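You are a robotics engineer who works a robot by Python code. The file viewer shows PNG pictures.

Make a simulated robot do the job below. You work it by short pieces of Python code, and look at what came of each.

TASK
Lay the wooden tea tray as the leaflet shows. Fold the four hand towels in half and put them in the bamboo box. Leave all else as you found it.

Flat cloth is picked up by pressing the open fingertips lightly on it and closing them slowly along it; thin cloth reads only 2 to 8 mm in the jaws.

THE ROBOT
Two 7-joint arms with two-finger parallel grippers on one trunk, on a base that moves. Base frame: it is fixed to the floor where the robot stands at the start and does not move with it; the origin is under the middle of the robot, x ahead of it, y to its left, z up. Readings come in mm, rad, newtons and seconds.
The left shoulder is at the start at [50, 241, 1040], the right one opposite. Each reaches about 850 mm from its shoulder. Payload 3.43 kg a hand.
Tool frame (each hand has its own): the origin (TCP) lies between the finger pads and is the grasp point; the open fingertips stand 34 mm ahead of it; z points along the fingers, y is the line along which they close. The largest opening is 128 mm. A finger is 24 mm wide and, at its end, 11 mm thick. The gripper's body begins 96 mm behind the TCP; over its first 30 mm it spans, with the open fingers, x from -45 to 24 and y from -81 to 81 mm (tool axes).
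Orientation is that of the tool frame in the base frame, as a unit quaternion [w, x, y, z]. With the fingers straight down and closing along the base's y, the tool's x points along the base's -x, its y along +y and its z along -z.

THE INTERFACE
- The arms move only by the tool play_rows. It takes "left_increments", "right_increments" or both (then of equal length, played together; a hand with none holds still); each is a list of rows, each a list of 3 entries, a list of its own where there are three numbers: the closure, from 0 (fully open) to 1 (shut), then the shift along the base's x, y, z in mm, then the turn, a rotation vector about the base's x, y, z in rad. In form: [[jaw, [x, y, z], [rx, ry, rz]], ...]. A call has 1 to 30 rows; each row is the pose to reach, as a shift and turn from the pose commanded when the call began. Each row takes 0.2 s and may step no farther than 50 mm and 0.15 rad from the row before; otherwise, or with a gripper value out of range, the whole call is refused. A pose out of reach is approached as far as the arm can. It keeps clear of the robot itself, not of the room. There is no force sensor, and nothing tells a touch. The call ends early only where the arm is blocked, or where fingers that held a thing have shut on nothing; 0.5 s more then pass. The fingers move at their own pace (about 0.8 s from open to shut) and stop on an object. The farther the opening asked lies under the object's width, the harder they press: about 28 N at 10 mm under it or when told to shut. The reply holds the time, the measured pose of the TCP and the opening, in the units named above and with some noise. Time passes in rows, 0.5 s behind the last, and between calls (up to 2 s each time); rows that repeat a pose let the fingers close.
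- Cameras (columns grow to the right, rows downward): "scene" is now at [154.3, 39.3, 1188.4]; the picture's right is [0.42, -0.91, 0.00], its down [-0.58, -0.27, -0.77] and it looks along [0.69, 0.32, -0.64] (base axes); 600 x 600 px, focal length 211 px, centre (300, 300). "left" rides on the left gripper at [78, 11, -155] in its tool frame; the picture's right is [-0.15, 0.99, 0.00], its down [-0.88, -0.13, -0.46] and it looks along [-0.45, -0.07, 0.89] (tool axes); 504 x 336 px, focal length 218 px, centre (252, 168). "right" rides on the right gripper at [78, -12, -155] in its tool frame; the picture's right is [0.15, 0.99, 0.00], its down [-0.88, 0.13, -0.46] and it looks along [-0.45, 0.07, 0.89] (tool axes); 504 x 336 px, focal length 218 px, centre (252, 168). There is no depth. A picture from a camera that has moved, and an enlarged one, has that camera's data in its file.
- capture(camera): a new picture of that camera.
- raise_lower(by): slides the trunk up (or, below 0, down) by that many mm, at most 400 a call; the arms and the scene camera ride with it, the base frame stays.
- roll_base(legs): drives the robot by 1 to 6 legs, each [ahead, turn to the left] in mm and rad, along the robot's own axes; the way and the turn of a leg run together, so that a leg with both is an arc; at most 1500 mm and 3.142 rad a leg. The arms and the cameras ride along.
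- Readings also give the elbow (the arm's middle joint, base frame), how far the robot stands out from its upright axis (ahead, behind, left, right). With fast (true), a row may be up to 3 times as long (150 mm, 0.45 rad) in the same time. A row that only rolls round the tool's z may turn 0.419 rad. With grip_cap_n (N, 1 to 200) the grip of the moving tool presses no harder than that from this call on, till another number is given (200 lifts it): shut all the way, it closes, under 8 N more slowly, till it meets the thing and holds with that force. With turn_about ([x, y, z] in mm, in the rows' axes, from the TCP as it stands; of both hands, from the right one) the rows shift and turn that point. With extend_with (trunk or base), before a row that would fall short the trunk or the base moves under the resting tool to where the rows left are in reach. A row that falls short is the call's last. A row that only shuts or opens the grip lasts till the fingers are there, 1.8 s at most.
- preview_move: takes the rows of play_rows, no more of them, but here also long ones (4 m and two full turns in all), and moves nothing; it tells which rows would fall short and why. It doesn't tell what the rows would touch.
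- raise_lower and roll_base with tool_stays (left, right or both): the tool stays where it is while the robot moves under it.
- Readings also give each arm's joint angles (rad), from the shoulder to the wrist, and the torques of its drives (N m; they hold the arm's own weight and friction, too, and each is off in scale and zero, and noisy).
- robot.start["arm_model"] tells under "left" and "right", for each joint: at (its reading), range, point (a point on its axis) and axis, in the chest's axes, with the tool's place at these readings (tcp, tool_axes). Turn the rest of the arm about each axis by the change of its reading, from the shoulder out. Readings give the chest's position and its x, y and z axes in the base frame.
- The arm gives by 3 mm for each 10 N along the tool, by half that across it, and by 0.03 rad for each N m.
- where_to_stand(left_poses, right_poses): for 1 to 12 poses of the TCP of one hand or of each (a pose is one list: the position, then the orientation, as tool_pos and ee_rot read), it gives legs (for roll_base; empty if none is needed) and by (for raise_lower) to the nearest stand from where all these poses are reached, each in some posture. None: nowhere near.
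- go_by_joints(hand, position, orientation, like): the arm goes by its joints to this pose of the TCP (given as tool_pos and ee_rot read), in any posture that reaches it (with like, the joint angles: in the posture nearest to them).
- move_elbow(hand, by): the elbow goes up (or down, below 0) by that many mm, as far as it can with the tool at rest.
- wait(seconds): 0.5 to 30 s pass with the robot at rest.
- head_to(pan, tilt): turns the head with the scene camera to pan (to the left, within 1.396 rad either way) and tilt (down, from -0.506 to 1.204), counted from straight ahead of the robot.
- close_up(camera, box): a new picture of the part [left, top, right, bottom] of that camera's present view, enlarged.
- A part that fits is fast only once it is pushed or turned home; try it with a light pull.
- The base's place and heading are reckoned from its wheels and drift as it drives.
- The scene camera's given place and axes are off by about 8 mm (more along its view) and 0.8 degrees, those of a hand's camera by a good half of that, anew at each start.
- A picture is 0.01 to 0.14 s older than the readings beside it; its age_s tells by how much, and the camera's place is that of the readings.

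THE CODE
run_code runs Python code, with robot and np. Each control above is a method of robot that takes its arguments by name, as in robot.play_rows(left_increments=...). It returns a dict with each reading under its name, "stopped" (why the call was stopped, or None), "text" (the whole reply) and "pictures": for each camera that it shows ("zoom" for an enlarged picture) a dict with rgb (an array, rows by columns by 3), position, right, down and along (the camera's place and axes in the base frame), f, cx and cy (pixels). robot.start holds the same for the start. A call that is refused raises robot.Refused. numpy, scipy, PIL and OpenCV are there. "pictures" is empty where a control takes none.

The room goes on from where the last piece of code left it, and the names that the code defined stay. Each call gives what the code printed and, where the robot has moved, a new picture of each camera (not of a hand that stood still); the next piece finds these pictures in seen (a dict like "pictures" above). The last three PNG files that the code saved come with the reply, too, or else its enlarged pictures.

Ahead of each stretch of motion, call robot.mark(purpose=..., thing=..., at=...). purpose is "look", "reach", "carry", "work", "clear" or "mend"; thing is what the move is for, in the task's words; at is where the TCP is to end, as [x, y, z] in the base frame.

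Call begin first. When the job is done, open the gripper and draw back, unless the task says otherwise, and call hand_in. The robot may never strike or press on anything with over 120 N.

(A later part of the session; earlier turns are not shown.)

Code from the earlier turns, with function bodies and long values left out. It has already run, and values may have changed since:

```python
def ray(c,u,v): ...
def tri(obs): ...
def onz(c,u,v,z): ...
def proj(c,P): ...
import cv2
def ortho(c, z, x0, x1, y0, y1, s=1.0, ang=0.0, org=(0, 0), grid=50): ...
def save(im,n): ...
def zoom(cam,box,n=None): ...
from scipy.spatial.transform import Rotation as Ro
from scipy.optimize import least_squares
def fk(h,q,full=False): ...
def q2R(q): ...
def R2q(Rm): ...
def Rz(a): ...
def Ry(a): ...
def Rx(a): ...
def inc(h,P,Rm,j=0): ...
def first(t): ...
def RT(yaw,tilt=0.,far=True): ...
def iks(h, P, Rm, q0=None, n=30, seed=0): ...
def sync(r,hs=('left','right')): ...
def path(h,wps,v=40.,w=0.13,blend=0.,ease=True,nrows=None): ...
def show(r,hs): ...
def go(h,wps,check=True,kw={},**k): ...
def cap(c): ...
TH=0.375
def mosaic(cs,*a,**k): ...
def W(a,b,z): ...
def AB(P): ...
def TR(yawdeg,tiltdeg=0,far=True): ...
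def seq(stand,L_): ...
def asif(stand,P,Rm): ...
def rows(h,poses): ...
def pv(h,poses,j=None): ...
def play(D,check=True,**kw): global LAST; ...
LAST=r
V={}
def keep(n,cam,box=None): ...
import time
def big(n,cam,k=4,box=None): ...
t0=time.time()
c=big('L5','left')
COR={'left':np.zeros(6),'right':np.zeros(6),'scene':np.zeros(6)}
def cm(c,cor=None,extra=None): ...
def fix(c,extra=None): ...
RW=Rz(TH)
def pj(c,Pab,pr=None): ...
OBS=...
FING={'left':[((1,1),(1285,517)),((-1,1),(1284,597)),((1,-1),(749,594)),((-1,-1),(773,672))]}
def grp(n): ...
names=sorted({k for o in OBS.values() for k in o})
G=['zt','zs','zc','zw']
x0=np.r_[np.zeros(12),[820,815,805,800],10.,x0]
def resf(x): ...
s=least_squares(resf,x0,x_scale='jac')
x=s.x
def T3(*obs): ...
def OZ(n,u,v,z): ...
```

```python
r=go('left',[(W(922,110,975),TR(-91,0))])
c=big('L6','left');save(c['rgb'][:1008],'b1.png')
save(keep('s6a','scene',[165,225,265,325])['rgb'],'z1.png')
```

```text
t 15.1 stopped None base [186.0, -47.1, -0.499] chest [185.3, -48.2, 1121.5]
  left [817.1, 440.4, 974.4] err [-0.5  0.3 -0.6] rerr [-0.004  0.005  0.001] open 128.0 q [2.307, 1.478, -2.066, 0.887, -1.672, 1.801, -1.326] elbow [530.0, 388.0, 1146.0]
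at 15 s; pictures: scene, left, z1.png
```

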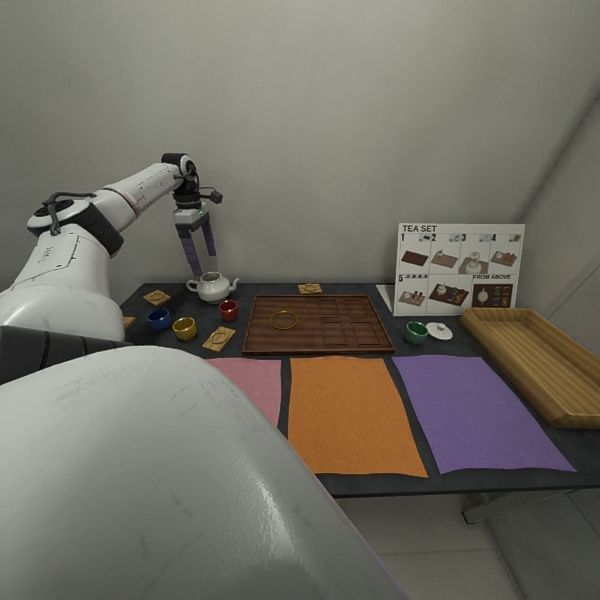

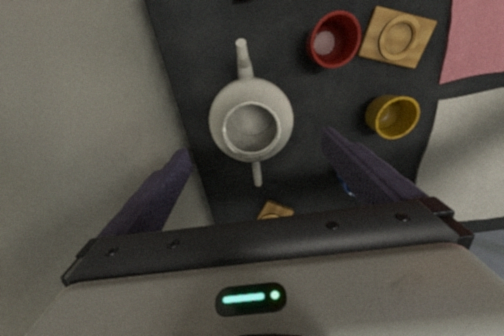

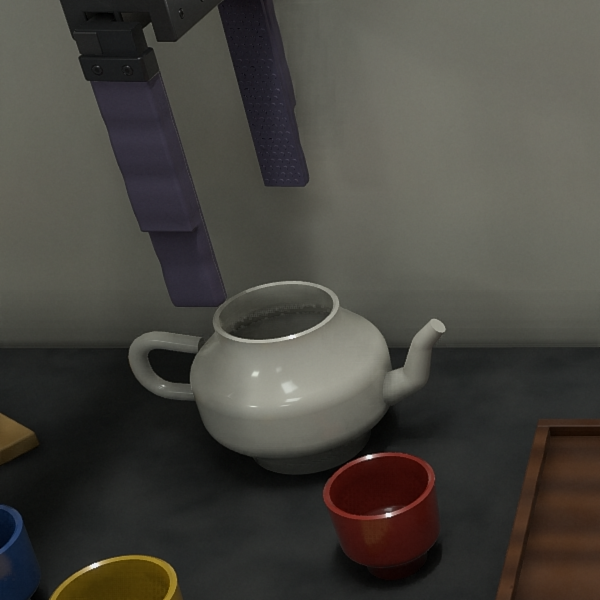

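View /workdir/runs/start0/b1.png

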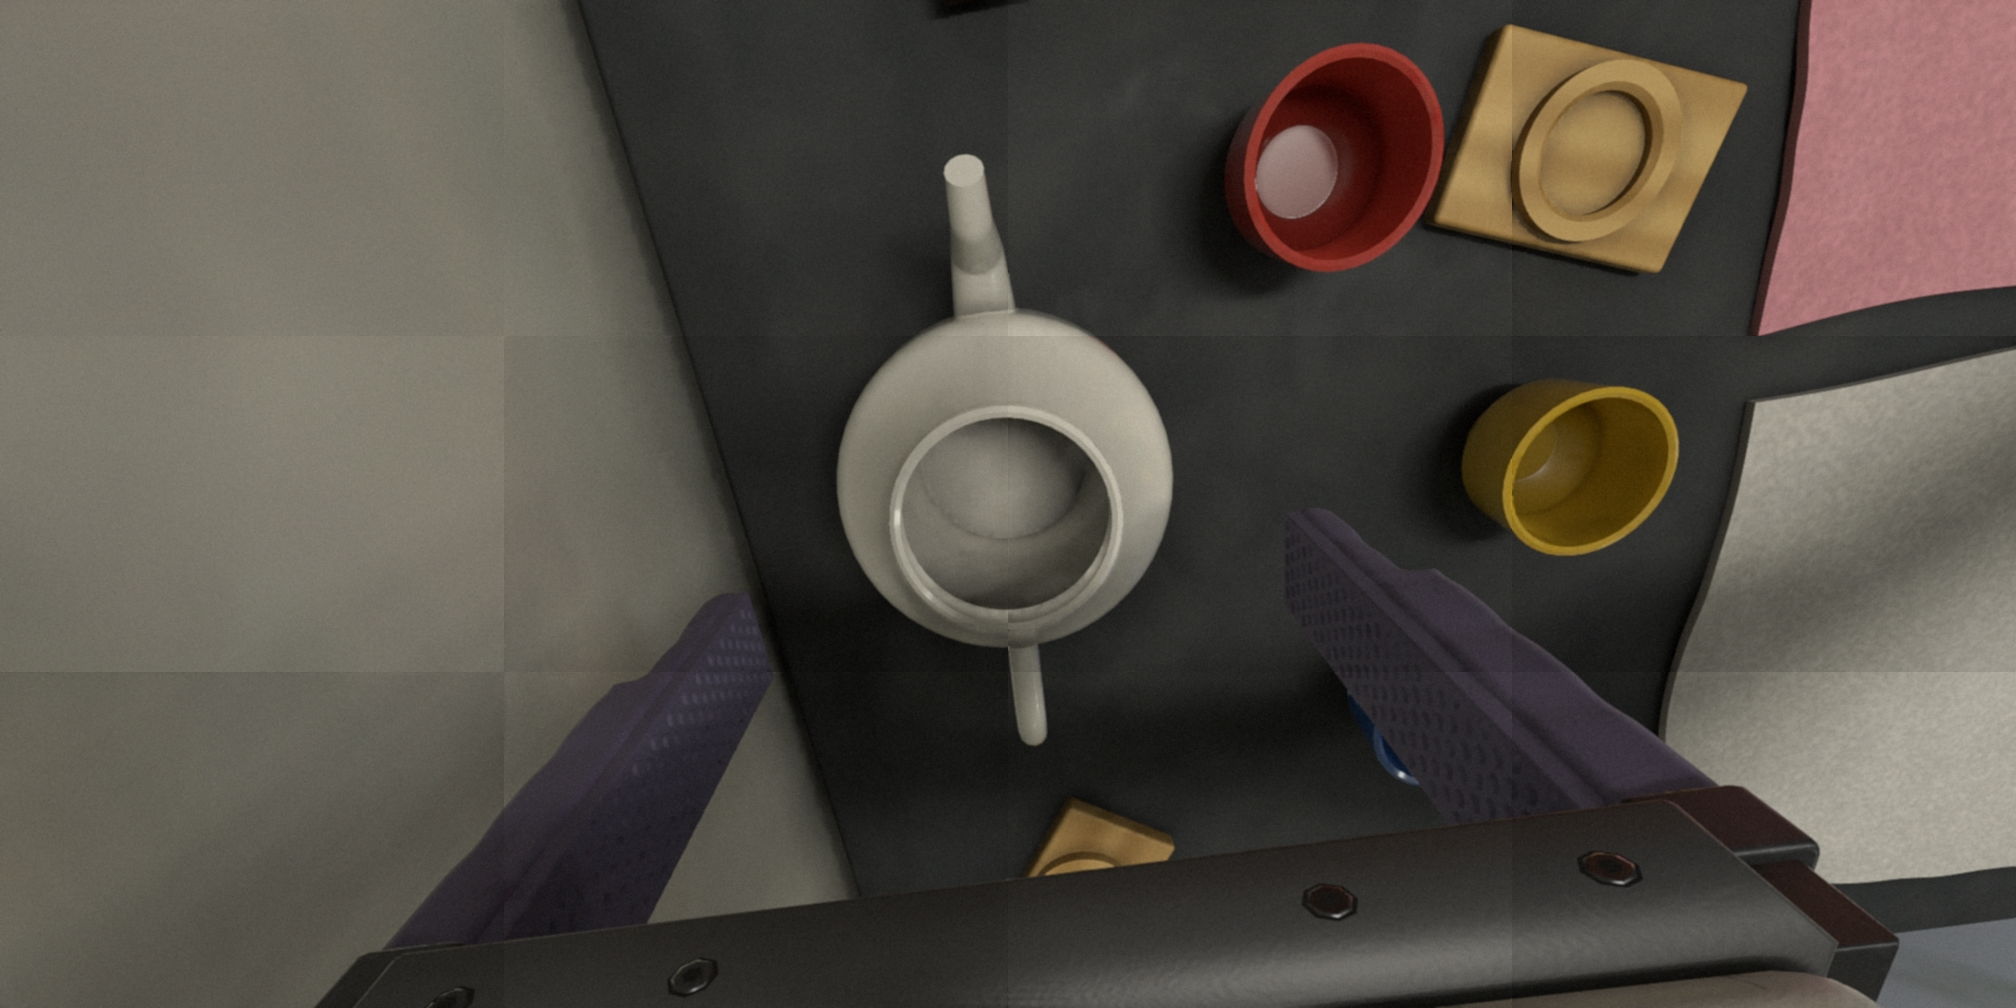

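```python
from scipy.ndimage import map_coordinates, gaussian_filter
def circ(C,n=72):
    t=np.arange(n)*2*np.pi/n;return np.c_[C[0]+C[3]*np.cos(t),C[1]+C[3]*np.sin(t),np.full(n,C[2])]
def gray(vn,wt):
    key='g'+str(wt);c=V[vn]
    if key not in c: c[key]=gaussian_filter(c['rgb'].astype('f4')@np.array(wt,'f4'),0.9)
    return c[key]
def snap(vn,uv,nr,pol,win,wt=(.33,.33,.33),thr=1.0):
    g=gray(vn,wt);s=np.arange(-win,win+.01,.25);out=[]
    for p,n in zip(uv,nr):
        q=p[None]+s[:,None]*n[None];t=np.array([-n[1],n[0]])
        if q.min()<3 or q[:,0].max()>g.shape[1]-3 or q[:,1].max()>g.shape[0]-3: continue
        f=np.mean([map_coordinates(g,[q[:,1]+k*t[1]-.5,q[:,0]+k*t[0]-.5],order=1) for k in(-1.5,0,1.5)],0)
        d=-np.gradient(f,s);d=np.abs(d) if pol==0 else d*pol
        d=gaussian_filter(d,2);i=d.argmax()
        if d[i]>thr and 1<i<len(s)-2: out.append(q[i])
    return np.array(out).reshape(-1,2)
def back(c,uv,z,pr=None):
    p,Rc=pr if pr is not None else cm(c)
    d=np.c_[(uv[:,0]-c['cx'])/c['f'],(uv[:,1]-c['cy'])/c['f'],np.ones(len(uv))]@Rc.T
    t=(z-p[2])/d[:,2];return (p+d*t[:,None])@RW, t
EX={}
def prv(vn): return cm(V[vn],None,EX.get(V[vn].get('pose',vn)))
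def edge_circle(vn,C,pol,win=6,wt=(.33,.33,.33),thr=1.0,rng=None,it=3):
    C=np.array(C,float);c=V[vn]
    for k in range(it):
        uv=pj(c,circ(C),prv(vn));u2=pj(c,circ(C+[0,0,0,.1]),prv(vn));tg=np.roll(uv,-1,0)-np.roll(uv,1,0)
        nr=np.c_[tg[:,1],-tg[:,0]];nr/=np.linalg.norm(nr,axis=1)[:,None];nr*=np.sign(((u2-uv)*nr).sum(1))[:,None]
        m=np.ones(len(uv),bool) if rng is None else ((np.arange(72)*5-rng[0])%360<=(rng[1]-rng[0])%360)
        E=snap(vn,uv[m],nr[m],pol,win if k==0 else max(2.5,win/2/k),wt,thr)
        Q,t=back(c,E,C[2],prv(vn))
        s=least_squares(lambda x:np.linalg.norm(Q[:,:2]-x[:2],axis=1)-x[2],C[[0,1,3]],loss='cauchy',f_scale=.3);C[[0,1,3]]=s.x
    ok=np.abs(s.fun)<max(.5,2.5*np.median(np.abs(s.fun)))
    print(vn,C.round(2),'n',ok.sum(),'rms',np.sqrt(np.mean(s.fun[ok]**2)).round(2))
    return E[ok],C
CO={}  # (view,circle)->pixels
PAR=dict(zt=813.5,zs=810.2,zc=804.3,zw=799.6,fw=10.4)
PT={n:np.r_[x[17+2*i:19+2*i]] for i,n in enumerate(names)}
CI={}
def addc(name,C,views,pol,**k):
    for vn in views:
        E,C2=edge_circle(vn,C,pol,**k);CO[(vn,name)]=E
    CI[name]=C2
for n in('s3a','s3b','s3c','s3d','s3e'):V[n]['pose']='s3'
OBS['L6']=dict(c3d=(1508,25),c3a=(1747,86),c3b=(1660,269),c3c=(1433,220),pFL=(1759,335),wFR=(1756,402))
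OBS['L5']['wFR']=(1672,585)
addc('potrim',[922,110,888,33],['L6','s3a','s6a','L4'],1,win=6)
addc('ring',[788,-143.4,810.5,43],['L5','L4','s3b'],1,win=7,wt=(.5,.5,-1))
addc('red',[812.3,31.7,848.8,28.5],['L6','L5','L4','s3a','s6a'],1,win=7,wt=(1,-.3,-.3))
def overlay(vn,box,items,n='z1.png',k=1,pts=None):
    im=V[vn]['rgb'][box[1]:box[3],box[0]:box[2]];im=cv2.resize(im,None,fx=k,fy=k,interpolation=cv2.INTER_CUBIC)
    for it in items:
        uv=(pj(V[vn],it,prv(vn))-box[:2])*k
        for p in uv: cv2.circle(im,(int(p[0]),int(p[1])),1,(0,255,255),-1)
    if pts is not None:
        for p in (pts-np.array(box[:2]))*k: cv2.circle(im,(int(p[0]),int(p[1])),1,(255,0,255),-1)
    if n: save(im,n)
    return im
overlay('L6',[800,0,1500,700],[circ(CI['potrim']),circ(CI['red'])],'z1.png',pts=np.vstack([CO[('L6','potrim')],CO[('L6','red')]]))
overlay('s3a',[0,0,600,600],[],'z2.png',pts=np.vstack([CO[('s3a','potrim')],CO[('s3a','red')]]))
```

```text
L6 [923.12 108.9  888.    33.75] n 50 rms 0.18
s3a [924.25 110.14 888.    34.29] n 72 rms 0.19
s6a [924.39 110.26 888.    34.32] n 71 rms 0.21
L4 [924.59 109.39 888.    34.3 ] n 51 rms 0.13
L5 [ 789.78 -142.95  810.5    44.75] n 72 rms 0.07
L4 [ 790.26 -142.76  810.5    44.56] n 61 rms 0.06
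s3b [ 790.19 -142.67  810.5    44.37] n 68 rms 0.12
L6 [812.51  30.95 848.8   28.34] n 72 rms 0.04
L5 [813.5   32.11 848.8   28.27] n 72 rms 0.1
L4 [813.54  31.84 848.8   28.2 ] n 72 rms 0.1
s3a [813.04  32.41 848.8   28.24] n 72 rms 0.17
s6a [813.13  32.5  848.8   28.23] n 72 rms 0.16
at 15 s; pictures: z1.png, z2.png
```

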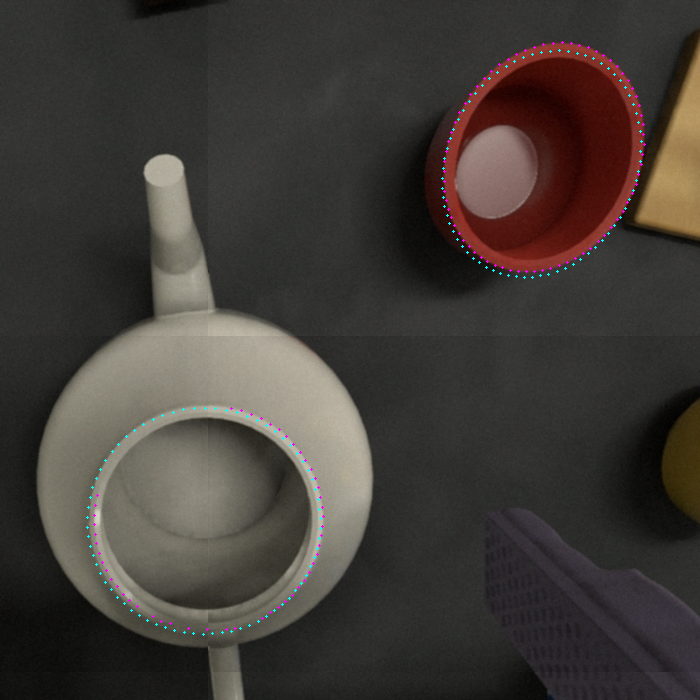

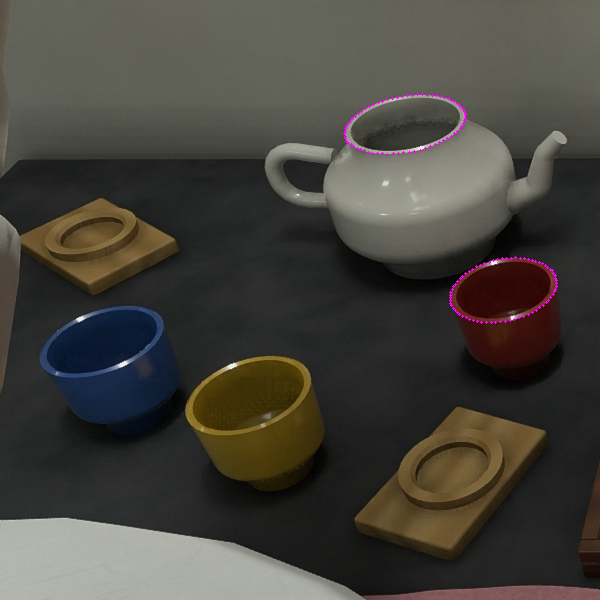

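```python
def grp(n):
    if n[0]=='t':return 'zt'
    if n[:2] in('NR','NL','FR','FL'):return 'zs'
    if n[0]=='c':return 'zc'
    if n[0] in 'opvw':return 'zw'
    return None
ZPRI=[]
def BA(verbose=True):
    for v,o in OBS.items():
        for n,uv in o.items():
            if n not in PT:
                g=grp(n);PT[n]=back(V[v],np.array([uv],float),PAR[g] if g else 830,prv(v))[0][0][:2 if g else 3]
    poses=sorted({V[v].get('pose',v) for v in list(OBS)+[k[0] for k in CO]})
    blocks=[(('cor',k),COR[k]) for k in COR]+[(('par',k),np.array([PAR[k]])) for k in PAR]+[(('pt',k),PT[k]) for k in PT]+[(('ci',k),CI[k]) for k in CI if any(kk[1]==k for kk in CO)]+[(('ex',k),EX.get(k,np.zeros(6))) for k in poses]
    idx={};i=0
    for k,v in blocks: idx[k]=slice(i,i+len(v));i+=len(v)
    x0=np.concatenate([v for k,v in blocks])
    def f(x,rep=False):
        g=lambda *k:x[idx[k]];out=[]
        for k in COR: out.append(g('cor',k)/(np.r_[5,5,8,[.009]*3] if k=='scene' else np.r_[3,3,5,[.005]*3]))
        for k in poses: out.append(g('ex',k)/np.r_[[.5]*3,[.0012]*3])
        PR={}
        def pr(v):
            if v not in PR: PR[v]=cm(V[v],g('cor',V[v]['cam']),g('ex',V[v].get('pose',v)))
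            return PR[v]
        for v,o in OBS.items():
            Pn=np.array([np.r_[g('pt',n),g('par',grp(n))] if grp(n) else g('pt',n) for n in o])
            e=(pj(V[v],Pn,pr(v))-np.array(list(o.values())));out.append(e.ravel()/1.5)
            if rep: print(v,'rms',np.sqrt((e**2).mean()).round(2),[(n,ee.round(0).tolist()) for n,ee in zip(o,e) if np.abs(ee).max()>3.5])
        for (v,n),E in CO.items():
            C=g('ci',n);Q,t=back(V[v],E,C[2],pr(v));e=np.linalg.norm(Q[:,:2]-C[:2],axis=1)-C[3]
            out.append(e/(t/V[v]['f'])/1.5)
        c=V['L4'];F=np.array([AB(c['tcp']+c['Rt']@np.array([sx*g('par','fw')[0],sy*64,34])) for (sx,sy),_ in FING['left']])
        out.append(((pj(c,F,cm(c,g('cor','left')))-np.array([u for _,u in FING['left']]))/3).ravel())
        for k,z,sg in ZPRI: out.append((g('par',k)-z)/sg)
        out.append((x-x0)*1e-3)
        return np.concatenate(out)
    s=least_squares(f,x0,x_scale='jac',loss='soft_l1',f_scale=2,max_nfev=15);x=s.x
    sd=np.sqrt(np.diag(np.linalg.inv(s.jac.T@s.jac)))
    for k,sl in idx.items():
        if k[0]=='par':PAR[k[1]]=x[sl][0]
        else: {'cor':COR,'pt':PT,'ci':CI,'ex':EX}[k[0]][k[1]]=x[sl].copy()
    if verbose:
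        f(x,True)
        for k,sl in idx.items():
            if k[0] in('cor','par','ci'):print(k[1],np.round(x[sl],4 if k[0]=='cor' else 1).tolist(),'+-',np.round(sd[sl],4 if k[0]=='cor' else 1).tolist())
        print({k:(EX[k]*[1,1,1,1e3,1e3,1e3]).round(1).tolist() for k in poses})
OBS['L6']['Spout']=(964,171);OBS['L5']['Spout']=(1005,855);OBS['s3a']['Spout']=(559,138)
t0=time.time();BA();print(time.time()-t0,PT['Spout'])
C=CI['potrim']
for z in (840,850,860):
    E,C2=edge_circle('L6',[C[0],C[1],z,57],1,win=15,rng=(330,30))
    print(z,'belly L/R',np.linalg.norm(back(V['L6'],np.array([[836.5,478],[1173,478]]),z,prv('L6'))[0][:,:2]-C[:2],axis=1))
print('handle',back(V['L6'],np.array([[1033,735.],[1025,660]]),866,prv('L6'))[0])
overlay('s6a',[100,240,480,520],[circ([C[0],C[1],z,r_]) for z,r_ in((797,35),(835,56),(855,56),(888,34))],'z1.png',k=2);
```

```text
L4 rms 0.84 []
L5 rms 1.17 [('Spout', [0.0, 5.0])]
s3b rms 0.74 []
s3a rms 2.28 [('Spout', [0.0, -6.0])]
L6 rms 2.03 [('Spout', [4.0, -5.0])]
left [-3.6697, 3.6822, -7.0418, 0.0079, 0.0032, 0.0017] +- [0.5128, 0.5531, 1.1012, 0.0018, 0.0017, 0.0022]
right [0.0, 0.0, 0.0, -0.0, -0.0, -0.0] +- [3.0, 3.0, 4.9999, 0.005, 0.005, 0.005]
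scene [2.5511, 5.5748, -2.1152, -0.0042, 0.0086, -0.0152] +- [1.666, 1.4686, 1.6063, 0.0018, 0.0026, 0.002]
zt [813.6] +- [1.8]
zs [810.4] +- [1.8]
zc [804.3] +- [1.7]
zw [799.3] +- [1.8]
fw [10.4] +- [0.4]
potrim [924.2, 109.9, 887.9, 34.1] +- [0.7, 1.0, 1.4, 0.1]
ring [789.9, -142.9, 811.1, 44.6] +- [0.6, 0.5, 1.6, 0.1]
red [813.4, 32.1, 848.6, 28.3] +- [0.6, 0.7, 1.5, 0.1]
{'L4': [0.1, -0.1, -0.1, 0.1, 0.2, -0.3], 'L5': [0.1, -0.1, 0.4, 0.0, 0.3, -0.6], 'L6': [-0.4, 0.7, -0.2, -2.0, -1.2, 0.4], 's3': [-0.0, -0.0, -0.0, 0.0, 0.1, -0.1], 's6a': [0.0, -0.0, 0.1, 0.0, 0.1, -0.3]}
1.1149725914001465 [919.15476953  17.52336971 885.37345495]
L6 [924.5  113.75 840.    59.  ] n 13 rms 0.05
840 belly L/R [58.51217624 57.10517544]
L6 [923.94 111.06 850.    57.2 ] n 13 rms 0.05
850 belly L/R [56.76827967 55.25224757]
L6 [923.74 108.39 860.    55.07] n 13 rms 0.05
860 belly L/R [55.14825939 53.52782847]
handle [[929.18863237 195.338492   866.        ]
 [927.35847529 165.0837995  866.        ]]
at 15 s; pictures: z1.png
```

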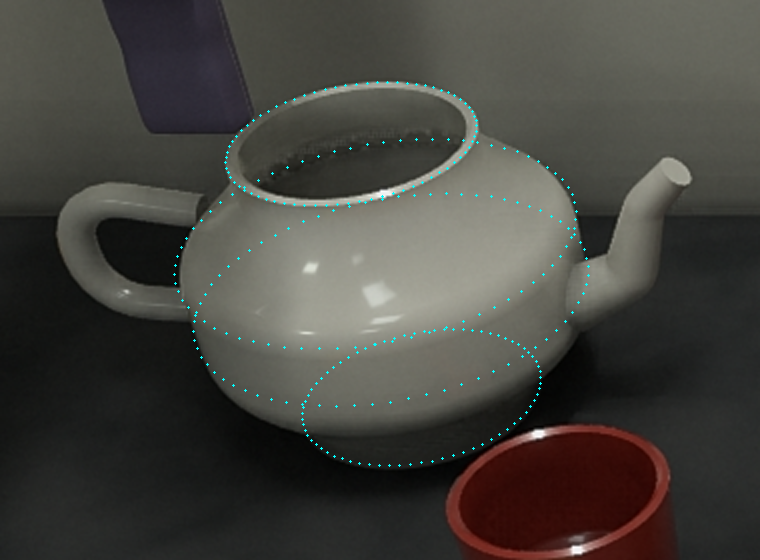

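```python
print('wall',back(V['L6'],np.array([[582,5.],[858,890]]),797,prv('L6'))[0])
E,Cin=edge_circle('L5',[789.9,-142.9,811.1,38.5],-1,win=5,wt=(.5,.5,-1))
G=W(924.0,109.7,848)
robot.mark(purpose='reach',thing='teapot',at=list(G))
Rg=TR(-93.2)
p=path('left',[(W(924.0,109.7,930),Rg),(G,Rg,None,25)],v=30)
p+=[(G,Rg,j) for j in(0.1,0.2,0.3)]
r=play({'left':p})
c=big('L7','left',box=[126,0,378,252]);save(c['rgb'][:1008,504:1512],'z1.png')
save(keep('s7a','scene',[165,225,265,325])['rgb'],'z2.png')
```

```text
wall [[1032.65338646  -51.28094865  797.        ]
 [1032.68708492  310.29962877  797.        ]]
L5 [ 790.13 -142.73  811.1    39.01] n 55 rms 0.04
t 17.9 stopped None base [186.0, -47.0, -0.499] chest [185.3, -48.2, 1121.5]
  left [819.1, 440.5, 848.3] err [-0.5 -0.   0.3] rerr [ 0.003 -0.002  0.002] open 107.1 q [1.988, 1.522, -2.176, 0.942, -1.447, 1.428, -1.339] elbow [524.0, 393.0, 1124.0]
at 18 s; pictures: scene, left, z1.png, z2.png
```

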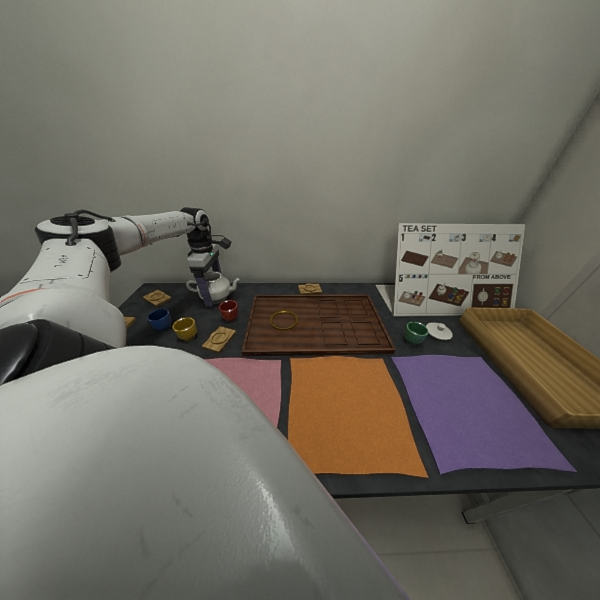

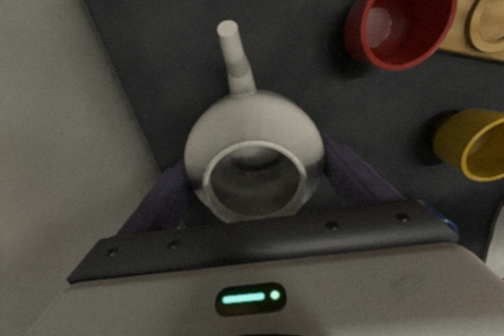

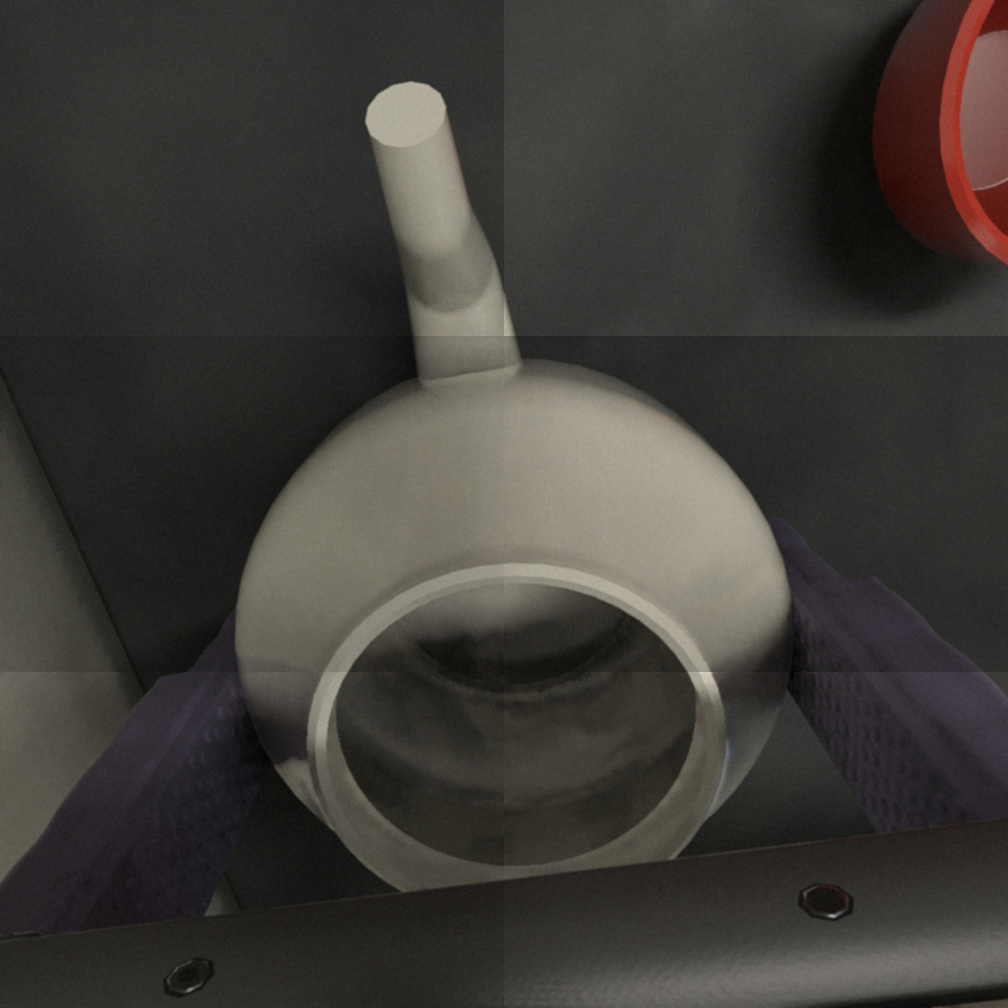

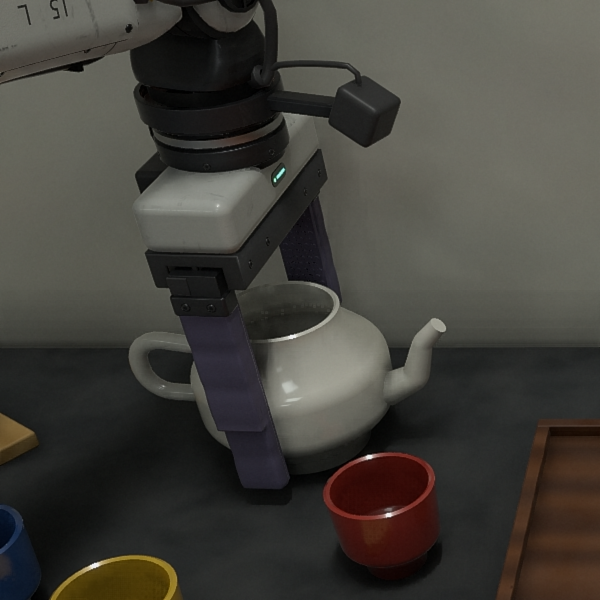

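```python
E,C7=edge_circle('L7',CI['potrim'],1,win=8,rng=(170,10))
E,C7s=edge_circle('s7a',CI['potrim'],1,win=4,rng=(170,20))
E,_=edge_circle('L7',CI['red'],1,win=10,wt=(1,-.3,-.3),rng=(0,110))
print(AB(V['L7']['tcp']),OZ('L7',405,114,885))
z=keep('s7b','scene',[238,335,258,360]);z2=keep('s7c','scene',[268,305,303,335])
tN=PT['tNL']
a=overlay('s7b',[0,0,600,600],[np.array([[tN[0],b,zz] for b in np.linspace(tN[1],tN[1]-10,6)]) for zz in (813.6,807,797)],'z1.png')
C=CI['ring']
a=overlay('s7c',[0,0,600,600],[circ([C[0],C[1],zz,rr]) for zz,rr in ((811.1,44.6),(811.1,39),(806,39),(806,44.6))],'z2.png')
```

```text
L7 [924.42 110.15 887.9   34.81] n 38 rms 0.1
s7a [924.47 109.91 887.9   34.34] n 39 rms 0.13
L7 [811.99  31.3  848.65  28.55] n 11 rms 0.03
[923.52184217 109.87477888 848.3       ] [980.2514418    5.54624718 885.        ]
at 18 s; pictures: z1.png, z2.png
```

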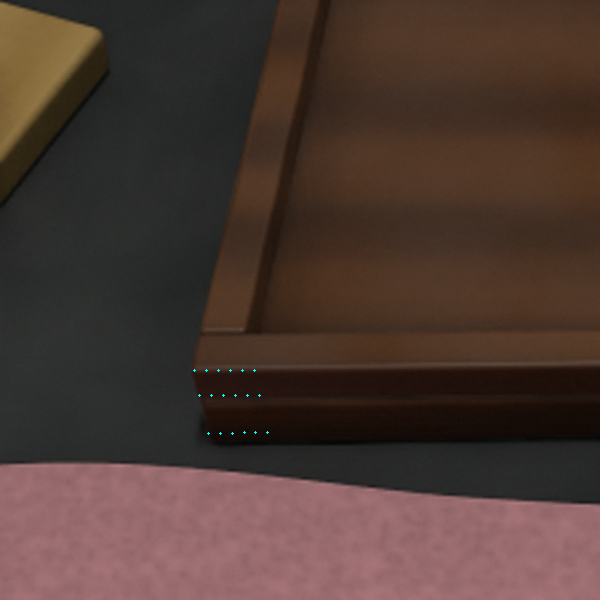

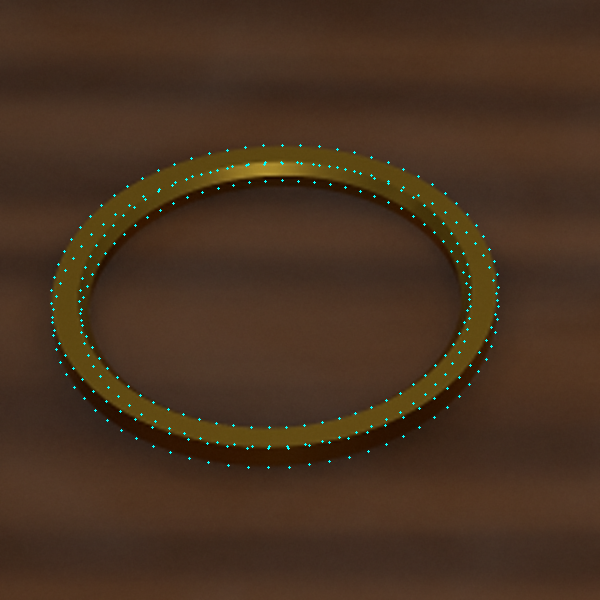

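```python
ZT=794.6;ZF=806.5
robot.mark(purpose='carry',thing='teapot',at=list(W(790.2,-143.6,860)))
r=go('left',[(W(922,109,915),Rg,None,25),(W(880,40,930),TR(-70)),(W(795,-130,915),TR(-3)),(W(790.2,-143.6,876),TR(0.1),None,20)],v=35,w=0.12,blend=0.8)
c=big('L8','left',box=[126,0,378,252]);save(c['rgb'][:1008,504:1512],'z1.png')
save(keep('s8a','scene',[235,250,335,350])['rgb'],'z2.png')
E,C8=edge_circle('L8',[790,-143,887.9+876-848.3,34.5],1,win=8,rng=(260,100))
E,C8s=edge_circle('s8a',[790,-143,887.9+876-848.3,34.3],1,win=5)
```

```text
t 22.2 stopped None base [186.0, -47.0, -0.499] chest [185.6, -48.1, 1120.7]
  left [787.9, 155.6, 875.8] err [ 0.  -0.2 -0.2] rerr [-0.004  0.001 -0.005] open 107.1 q [1.96, 1.33, -2.063, 1.653, -1.485, 1.447, 1.169] elbow [566.0, 356.0, 1146.0]
L8 [ 790.62 -142.15  915.6    34.62] n 30 rms 0.08
s8a [ 795.58 -142.26  915.6    34.16] n 62 rms 0.2
at 22 s; pictures: scene, left, z1.png, z2.png
```

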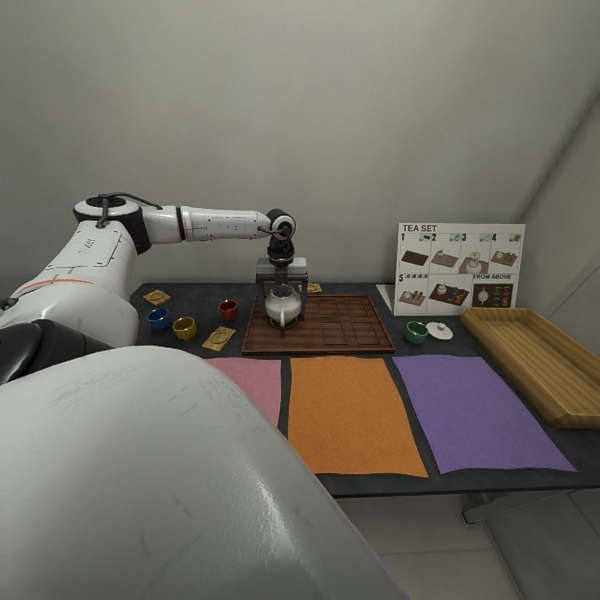

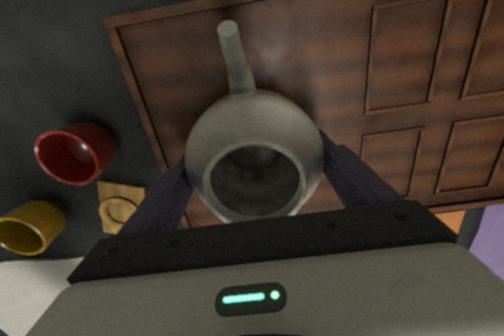

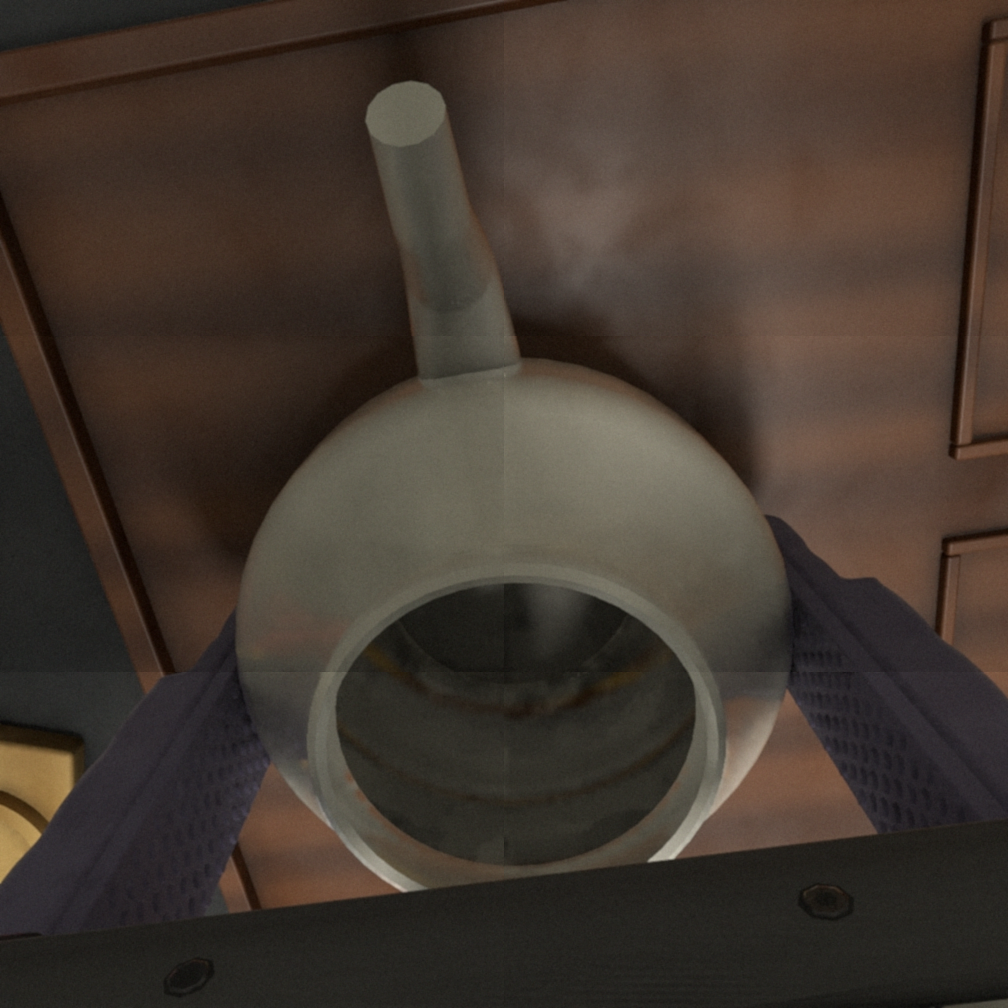

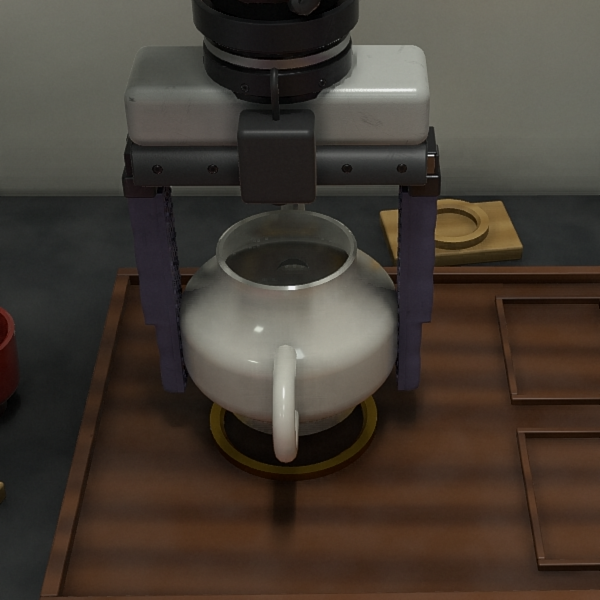

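```python
print({k:V['s8a'][k] for k in('position','along','right')},{k:V['s7a'][k] for k in('position','along','right')})
E,_=edge_circle('s8a',CI['ring'],1,win=7,wt=(.5,.5,-1),rng=(70,290));CO[('s8a','ring')]=E
E,_=edge_circle('s8a',[790,-143,915.6,34.3],1,win=8)
a=overlay('s8a',[180,180,420,420],[circ([790.6,-142.2,915.6,34.4])],'z1.png',k=3,pts=E)
c=big('L8','left');save(c['rgb'][:1008],'b1.png')
```

```text
{'position': array([ 336.5,  -49.8, 1273.7]), 'along': array([ 0.7503,  0.2689, -0.604 ]), 'right': array([ 0.3374, -0.9414,  0.    ])} {'position': array([ 336.2,  -49.9, 1274.5]), 'along': array([ 0.7505,  0.269 , -0.6037]), 'right': array([ 0.3374, -0.9414,  0.    ])}
s8a [ 790.13 -142.89  811.07   44.43] n 44 rms 0.05
s8a [ 795.56 -142.27  915.6    34.17] n 63 rms 0.21
at 22 s; pictures: z1.png
```

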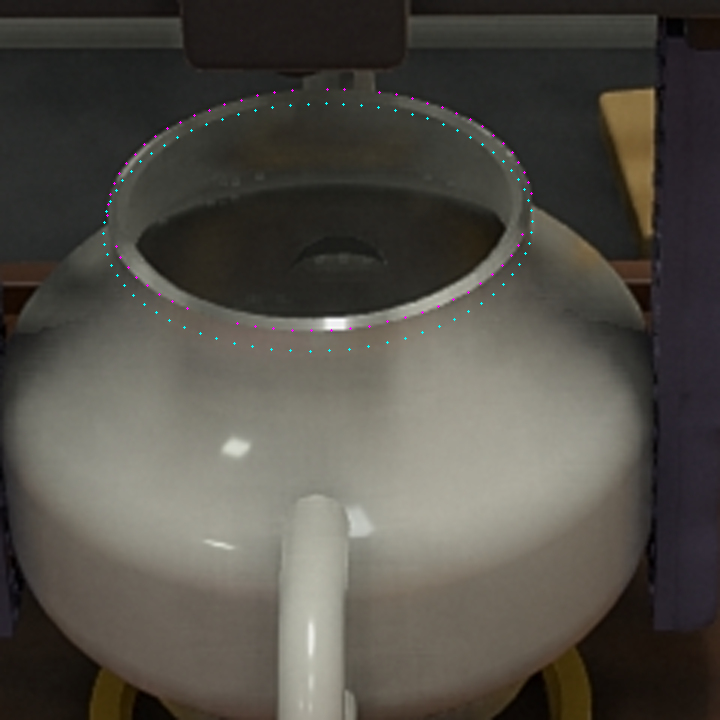

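View /workdir/runs/start0/b1.png

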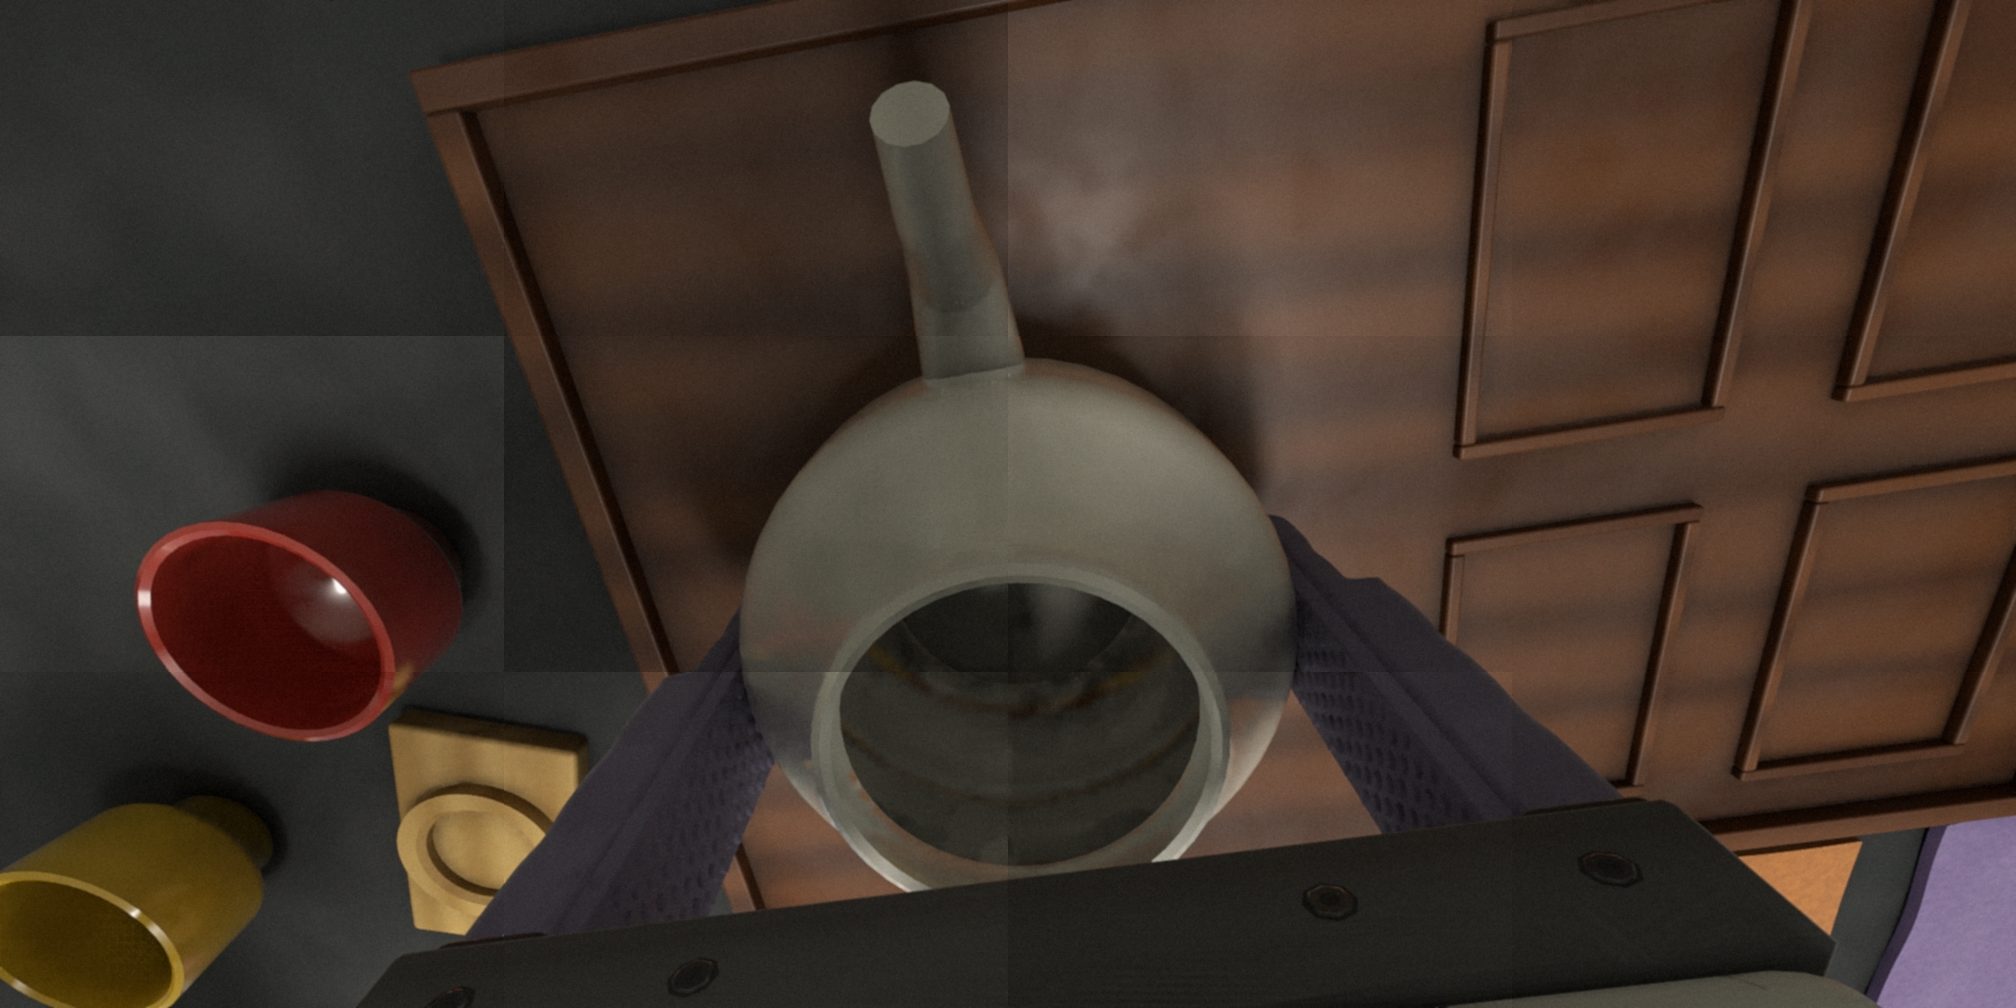

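```python
OBS['L8']=dict(tFL=(410,73),FL3=(1491,20),FL0=(1457,458),FL1=(1724,416),NL3=(1448,540),NL2=(1701,505),NL1=(1640,788),FR0=(1839,402),NR3=(1812,489),NR0=(1737,781),NR1=(1962,745),c3c=(390,727),c3d=(577,752),c3b=(416,928),oFR=(1863,840),vFL=(1931,828))
print({n:(pj(V['L8'],np.r_[PT[n],PAR[grp(n)]])[0]-uv).round(0).tolist() for n,uv in OBS['L8'].items()})
CO[('L8','red')]=edge_circle('L8',CI['red'],1,win=14,wt=(1,-.3,-.3),rng=(90,270))[0]
CO[('L7','red')]=edge_circle('L7',CI['red'],1,win=10,wt=(1,-.3,-.3),rng=(0,110))[0]
CO[('L7','pot7')],CI['pot7']=edge_circle('L7',CI['potrim'],1,win=8,rng=(170,10))
CO[('s7a','pot7')]=edge_circle('s7a',CI['potrim'],1,win=4,rng=(170,20))[0]
CO[('L8','pot8')],CI['pot8']=edge_circle('L8',[790,-143,915.6,34.5],1,win=8,rng=(260,100))
CO[('s8a','pot8')]=E
for v in('L5','L6','s3a'):OBS[v].pop('Spout')
PT.pop('Spout')
BA()
```

```text
{'tFL': [-1.0, -14.0], 'FL3': [-2.0, -9.0], 'FL0': [-0.0, -11.0], 'FL1': [-6.0, -7.0], 'NL3': [6.0, -9.0], 'NL2': [1.0, -8.0], 'NL1': [2.0, -5.0], 'FR0': [3.0, -13.0], 'NR3': [6.0, -10.0], 'NR0': [3.0, -12.0], 'NR1': [1.0, -4.0], 'c3c': [-3.0, -15.0], 'c3d': [-0.0, -8.0], 'c3b': [-0.0, -11.0], 'oFR': [4.0, -7.0], 'vFL': [19.0, -15.0]}
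L8 [809.42  33.72 848.65  28.43] n 36 rms 0.08
L7 [811.99  31.3  848.65  28.55] n 11 rms 0.03
L7 [924.42 110.15 887.9   34.81] n 38 rms 0.1
s7a [924.47 109.91 887.9   34.34] n 39 rms 0.13
L8 [ 790.54 -142.15  915.6    34.69] n 32 rms 0.1
L4 rms 1.5 [('c3d', [3.0, 4.0]), ('vFL', [4.0, -6.0])]
L5 rms 0.91 [('FL3', [-4.0, 1.0])]
s3b rms 0.9 []
s3a rms 0.98 []
L6 rms 1.5 []
L8 rms 1.71 [('vFL', [7.0, -2.0])]
left [-3.1407, 2.7468, -9.1201, 0.0045, 0.0018, 0.0044] +- [0.3371, 0.4948, 0.9503, 0.0014, 0.0012, 0.0017]
right [-0.0, 0.0, 0.0, 0.0, 0.0, -0.0] +- [3.0, 3.0, 4.9999, 0.005, 0.005, 0.005]
scene [1.235, 3.7539, -1.7779, -0.004, 0.0113, -0.0132] +- [1.4034, 1.3254, 1.2802, 0.0015, 0.0021, 0.0016]
zt [817.1] +- [1.5]
zs [813.4] +- [1.3]
zc [808.3] +- [1.3]
zw [803.1] +- [1.3]
fw [10.6] +- [0.4]
potrim [923.0, 107.5, 891.4, 33.9] +- [0.5, 0.6, 1.2, 0.1]
ring [788.8, -143.3, 814.9, 44.3] +- [0.4, 0.4, 1.2, 0.1]
red [812.5, 30.5, 852.3, 28.1] +- [0.4, 0.4, 1.2, 0.1]
pot7 [923.5, 107.5, 891.6, 34.2] +- [0.5, 0.8, 1.4, 0.3]
pot8 [793.8, -142.9, 919.1, 34.0] +- [0.4, 0.4, 1.1, 0.1]
{'L4': [0.2, 0.0, -0.0, 1.2, -0.2, -0.2], 'L5': [0.2, -0.4, 0.2, 0.3, 0.2, -0.9], 'L6': [-0.0, 0.1, -1.1, -0.6, -0.6, 0.2], 'L7': [0.1, -0.0, -0.0, 0.2, 0.1, 0.0], 'L8': [-0.1, -0.6, 0.1, 0.3, 1.3, 0.9], 's3': [-0.1, 0.0, 0.2, -0.1, 0.1, 0.1], 's6a': [0.0, -0.1, 0.0, -0.1, 0.2, -0.8], 's7a': [0.0, -0.0, -0.0, 0.2, 0.1, 0.0], 's8a': [0.1, 0.1, -0.2, -0.1, -0.1, 0.4]}
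at 22 s; pictures: none, as the robot has not moved
```

```python
OBS['L8'].pop('vFL');OBS['L4'].pop('vFL');OBS['s3b'].pop('vFL');PT.pop('vFL')
BA(False);print(PAR,CI,COR['left'])
d=CI['ring'][:2]-CI['pot8'][:2];print(d)
a_,b_=790.2+d[0],-143.6+d[1]
robot.mark(purpose='carry',thing='teapot',at=list(W(a_,b_,859.5)))
Rp=TR(0.1)
p=path('left',[(W(a_,b_,869),Rp),(W(a_,b_,859.5),Rp)],v=5)
r=play({'left':p})
save(keep('s9a','scene',[235,250,335,350])['rgb'],'z1.png')
E,C9=edge_circle('s9a',CI['pot8']+[d[0],d[1],-16.3,0],1,win=5)
print(LAST['left_joint torques'])
```

```text
{'zt': np.float64(816.9798973888028), 'zs': np.float64(813.4056211499543), 'zc': np.float64(808.1096833338233), 'zw': np.float64(802.8646124337644), 'fw': np.float64(10.536033988988462)} {'potrim': array([923.01750554, 107.58866928, 891.20143078,  33.9316308 ]), 'ring': array([ 788.79572045, -143.31365913,  814.82535193,   44.26171901]), 'red': array([812.54525351,  30.53909607, 852.17310537,  28.12431212]), 'pot7': array([923.54575424, 107.59657876, 891.47997446,  34.22577755]), 'pot8': array([ 793.76012802, -142.85688639,  919.06012952,   33.98884903])} [-3.09393989e+00  2.86004011e+00 -8.96051204e+00  4.99646427e-03
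  1.60608559e-03  4.39807348e-03]
[-4.96440757 -0.45677274]
t 23.4 stopped None base [186.0, -47.0, -0.499] chest [185.5, -48.2, 1120.8]
  left [784.0, 154.1, 860.5] err [0.6 0.5 1. ] rerr [-0.004  0.001  0.004] open 107.1 q [1.927, 1.333, -2.072, 1.669, -1.499, 1.408, 1.192] elbow [566.0, 357.0, 1143.0]
s9a [ 791.32 -142.82  902.76   34.13] n 58 rms 0.21
[9.08, -4.7, 5.02, -0.53, 0.01, -0.15, 0.06]
at 23 s; pictures: scene, left, z1.png
```

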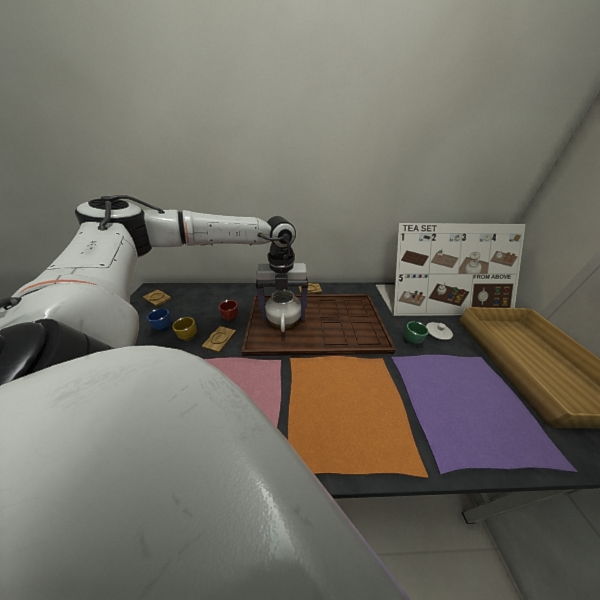

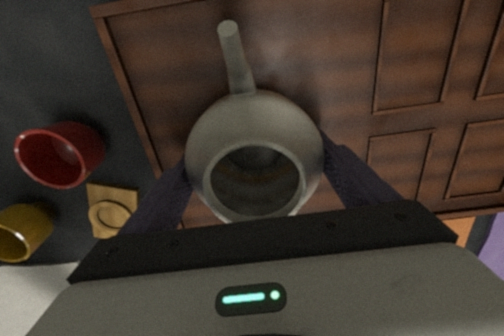

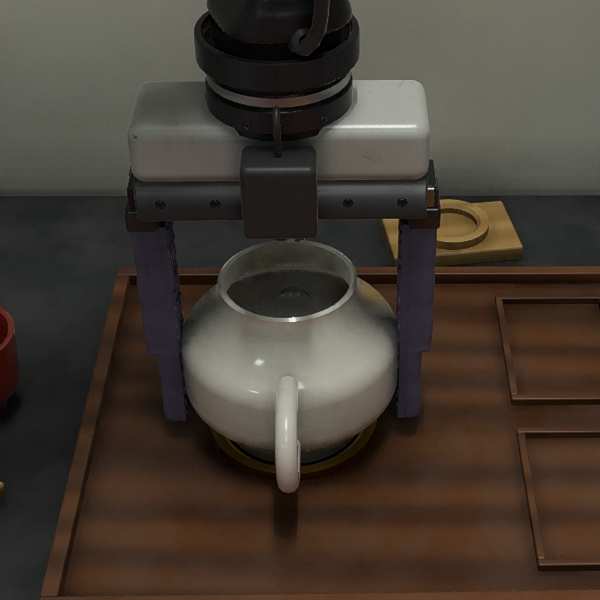

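```python
ZT=798.2;ZF=810.0
def fixv(n):
    p,Rc=prv(n);d=dict(V[n]);d.update(position=p,right=Rc[:,0],down=Rc[:,1],along=Rc[:,2]);return d
def T3(*obs):
    x,res=tri([(fixv(n),u,v) for n,u,v in obs]);return AB(x).round(1),res
def OZ(n,u,v,z): return back(V[n],np.array([[u,v]],float),z,prv(n))[0][0].round(1)
print('knob',T3(('s3c',311,362),('L4',67,491)))
for z in (806,810):
    edge_circle('L4',[738,-622,z,35],1,win=12);edge_circle('s3c',[738,-622,z,35],1,win=12)
addc('green',[706,-524,852,28],['L4','s3c'],1,win=8,wt=(-.3,1,-.3))
save(keep('s9b','scene',[420,312,460,352])['rgb'],'z1.png')
for t in (32,35,38):
    print(t,pv('left',[(W(785,-144,970),TR(0)),(W(735,-500,950),TR(-55,t)),(W(733,-612,910),TR(-59,t)),(W(733,-612,845),TR(-59,t))])[:150])
```

```text
knob (array([ 737.3, -622.1,  831.5]), array([0.6, 0.6]))
L4 [ 738.73 -626.55  806.     36.56] n 72 rms 0.07
s3c [ 740.44 -626.01  806.     36.29] n 62 rms 0.12
L4 [ 737.98 -622.43  810.     36.16] n 72 rms 0.07
s3c [ 736.57 -622.11  810.     35.98] n 62 rms 0.11
L4 [ 705.73 -523.8   852.     28.13] n 69 rms 0.1
s3c [ 705.57 -523.95  852.     28.03] n 63 rms 0.1
32 every row is in reach
35 every row is in reach
38 every row is in reach
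at 23 s; pictures: scene, z1.png
```

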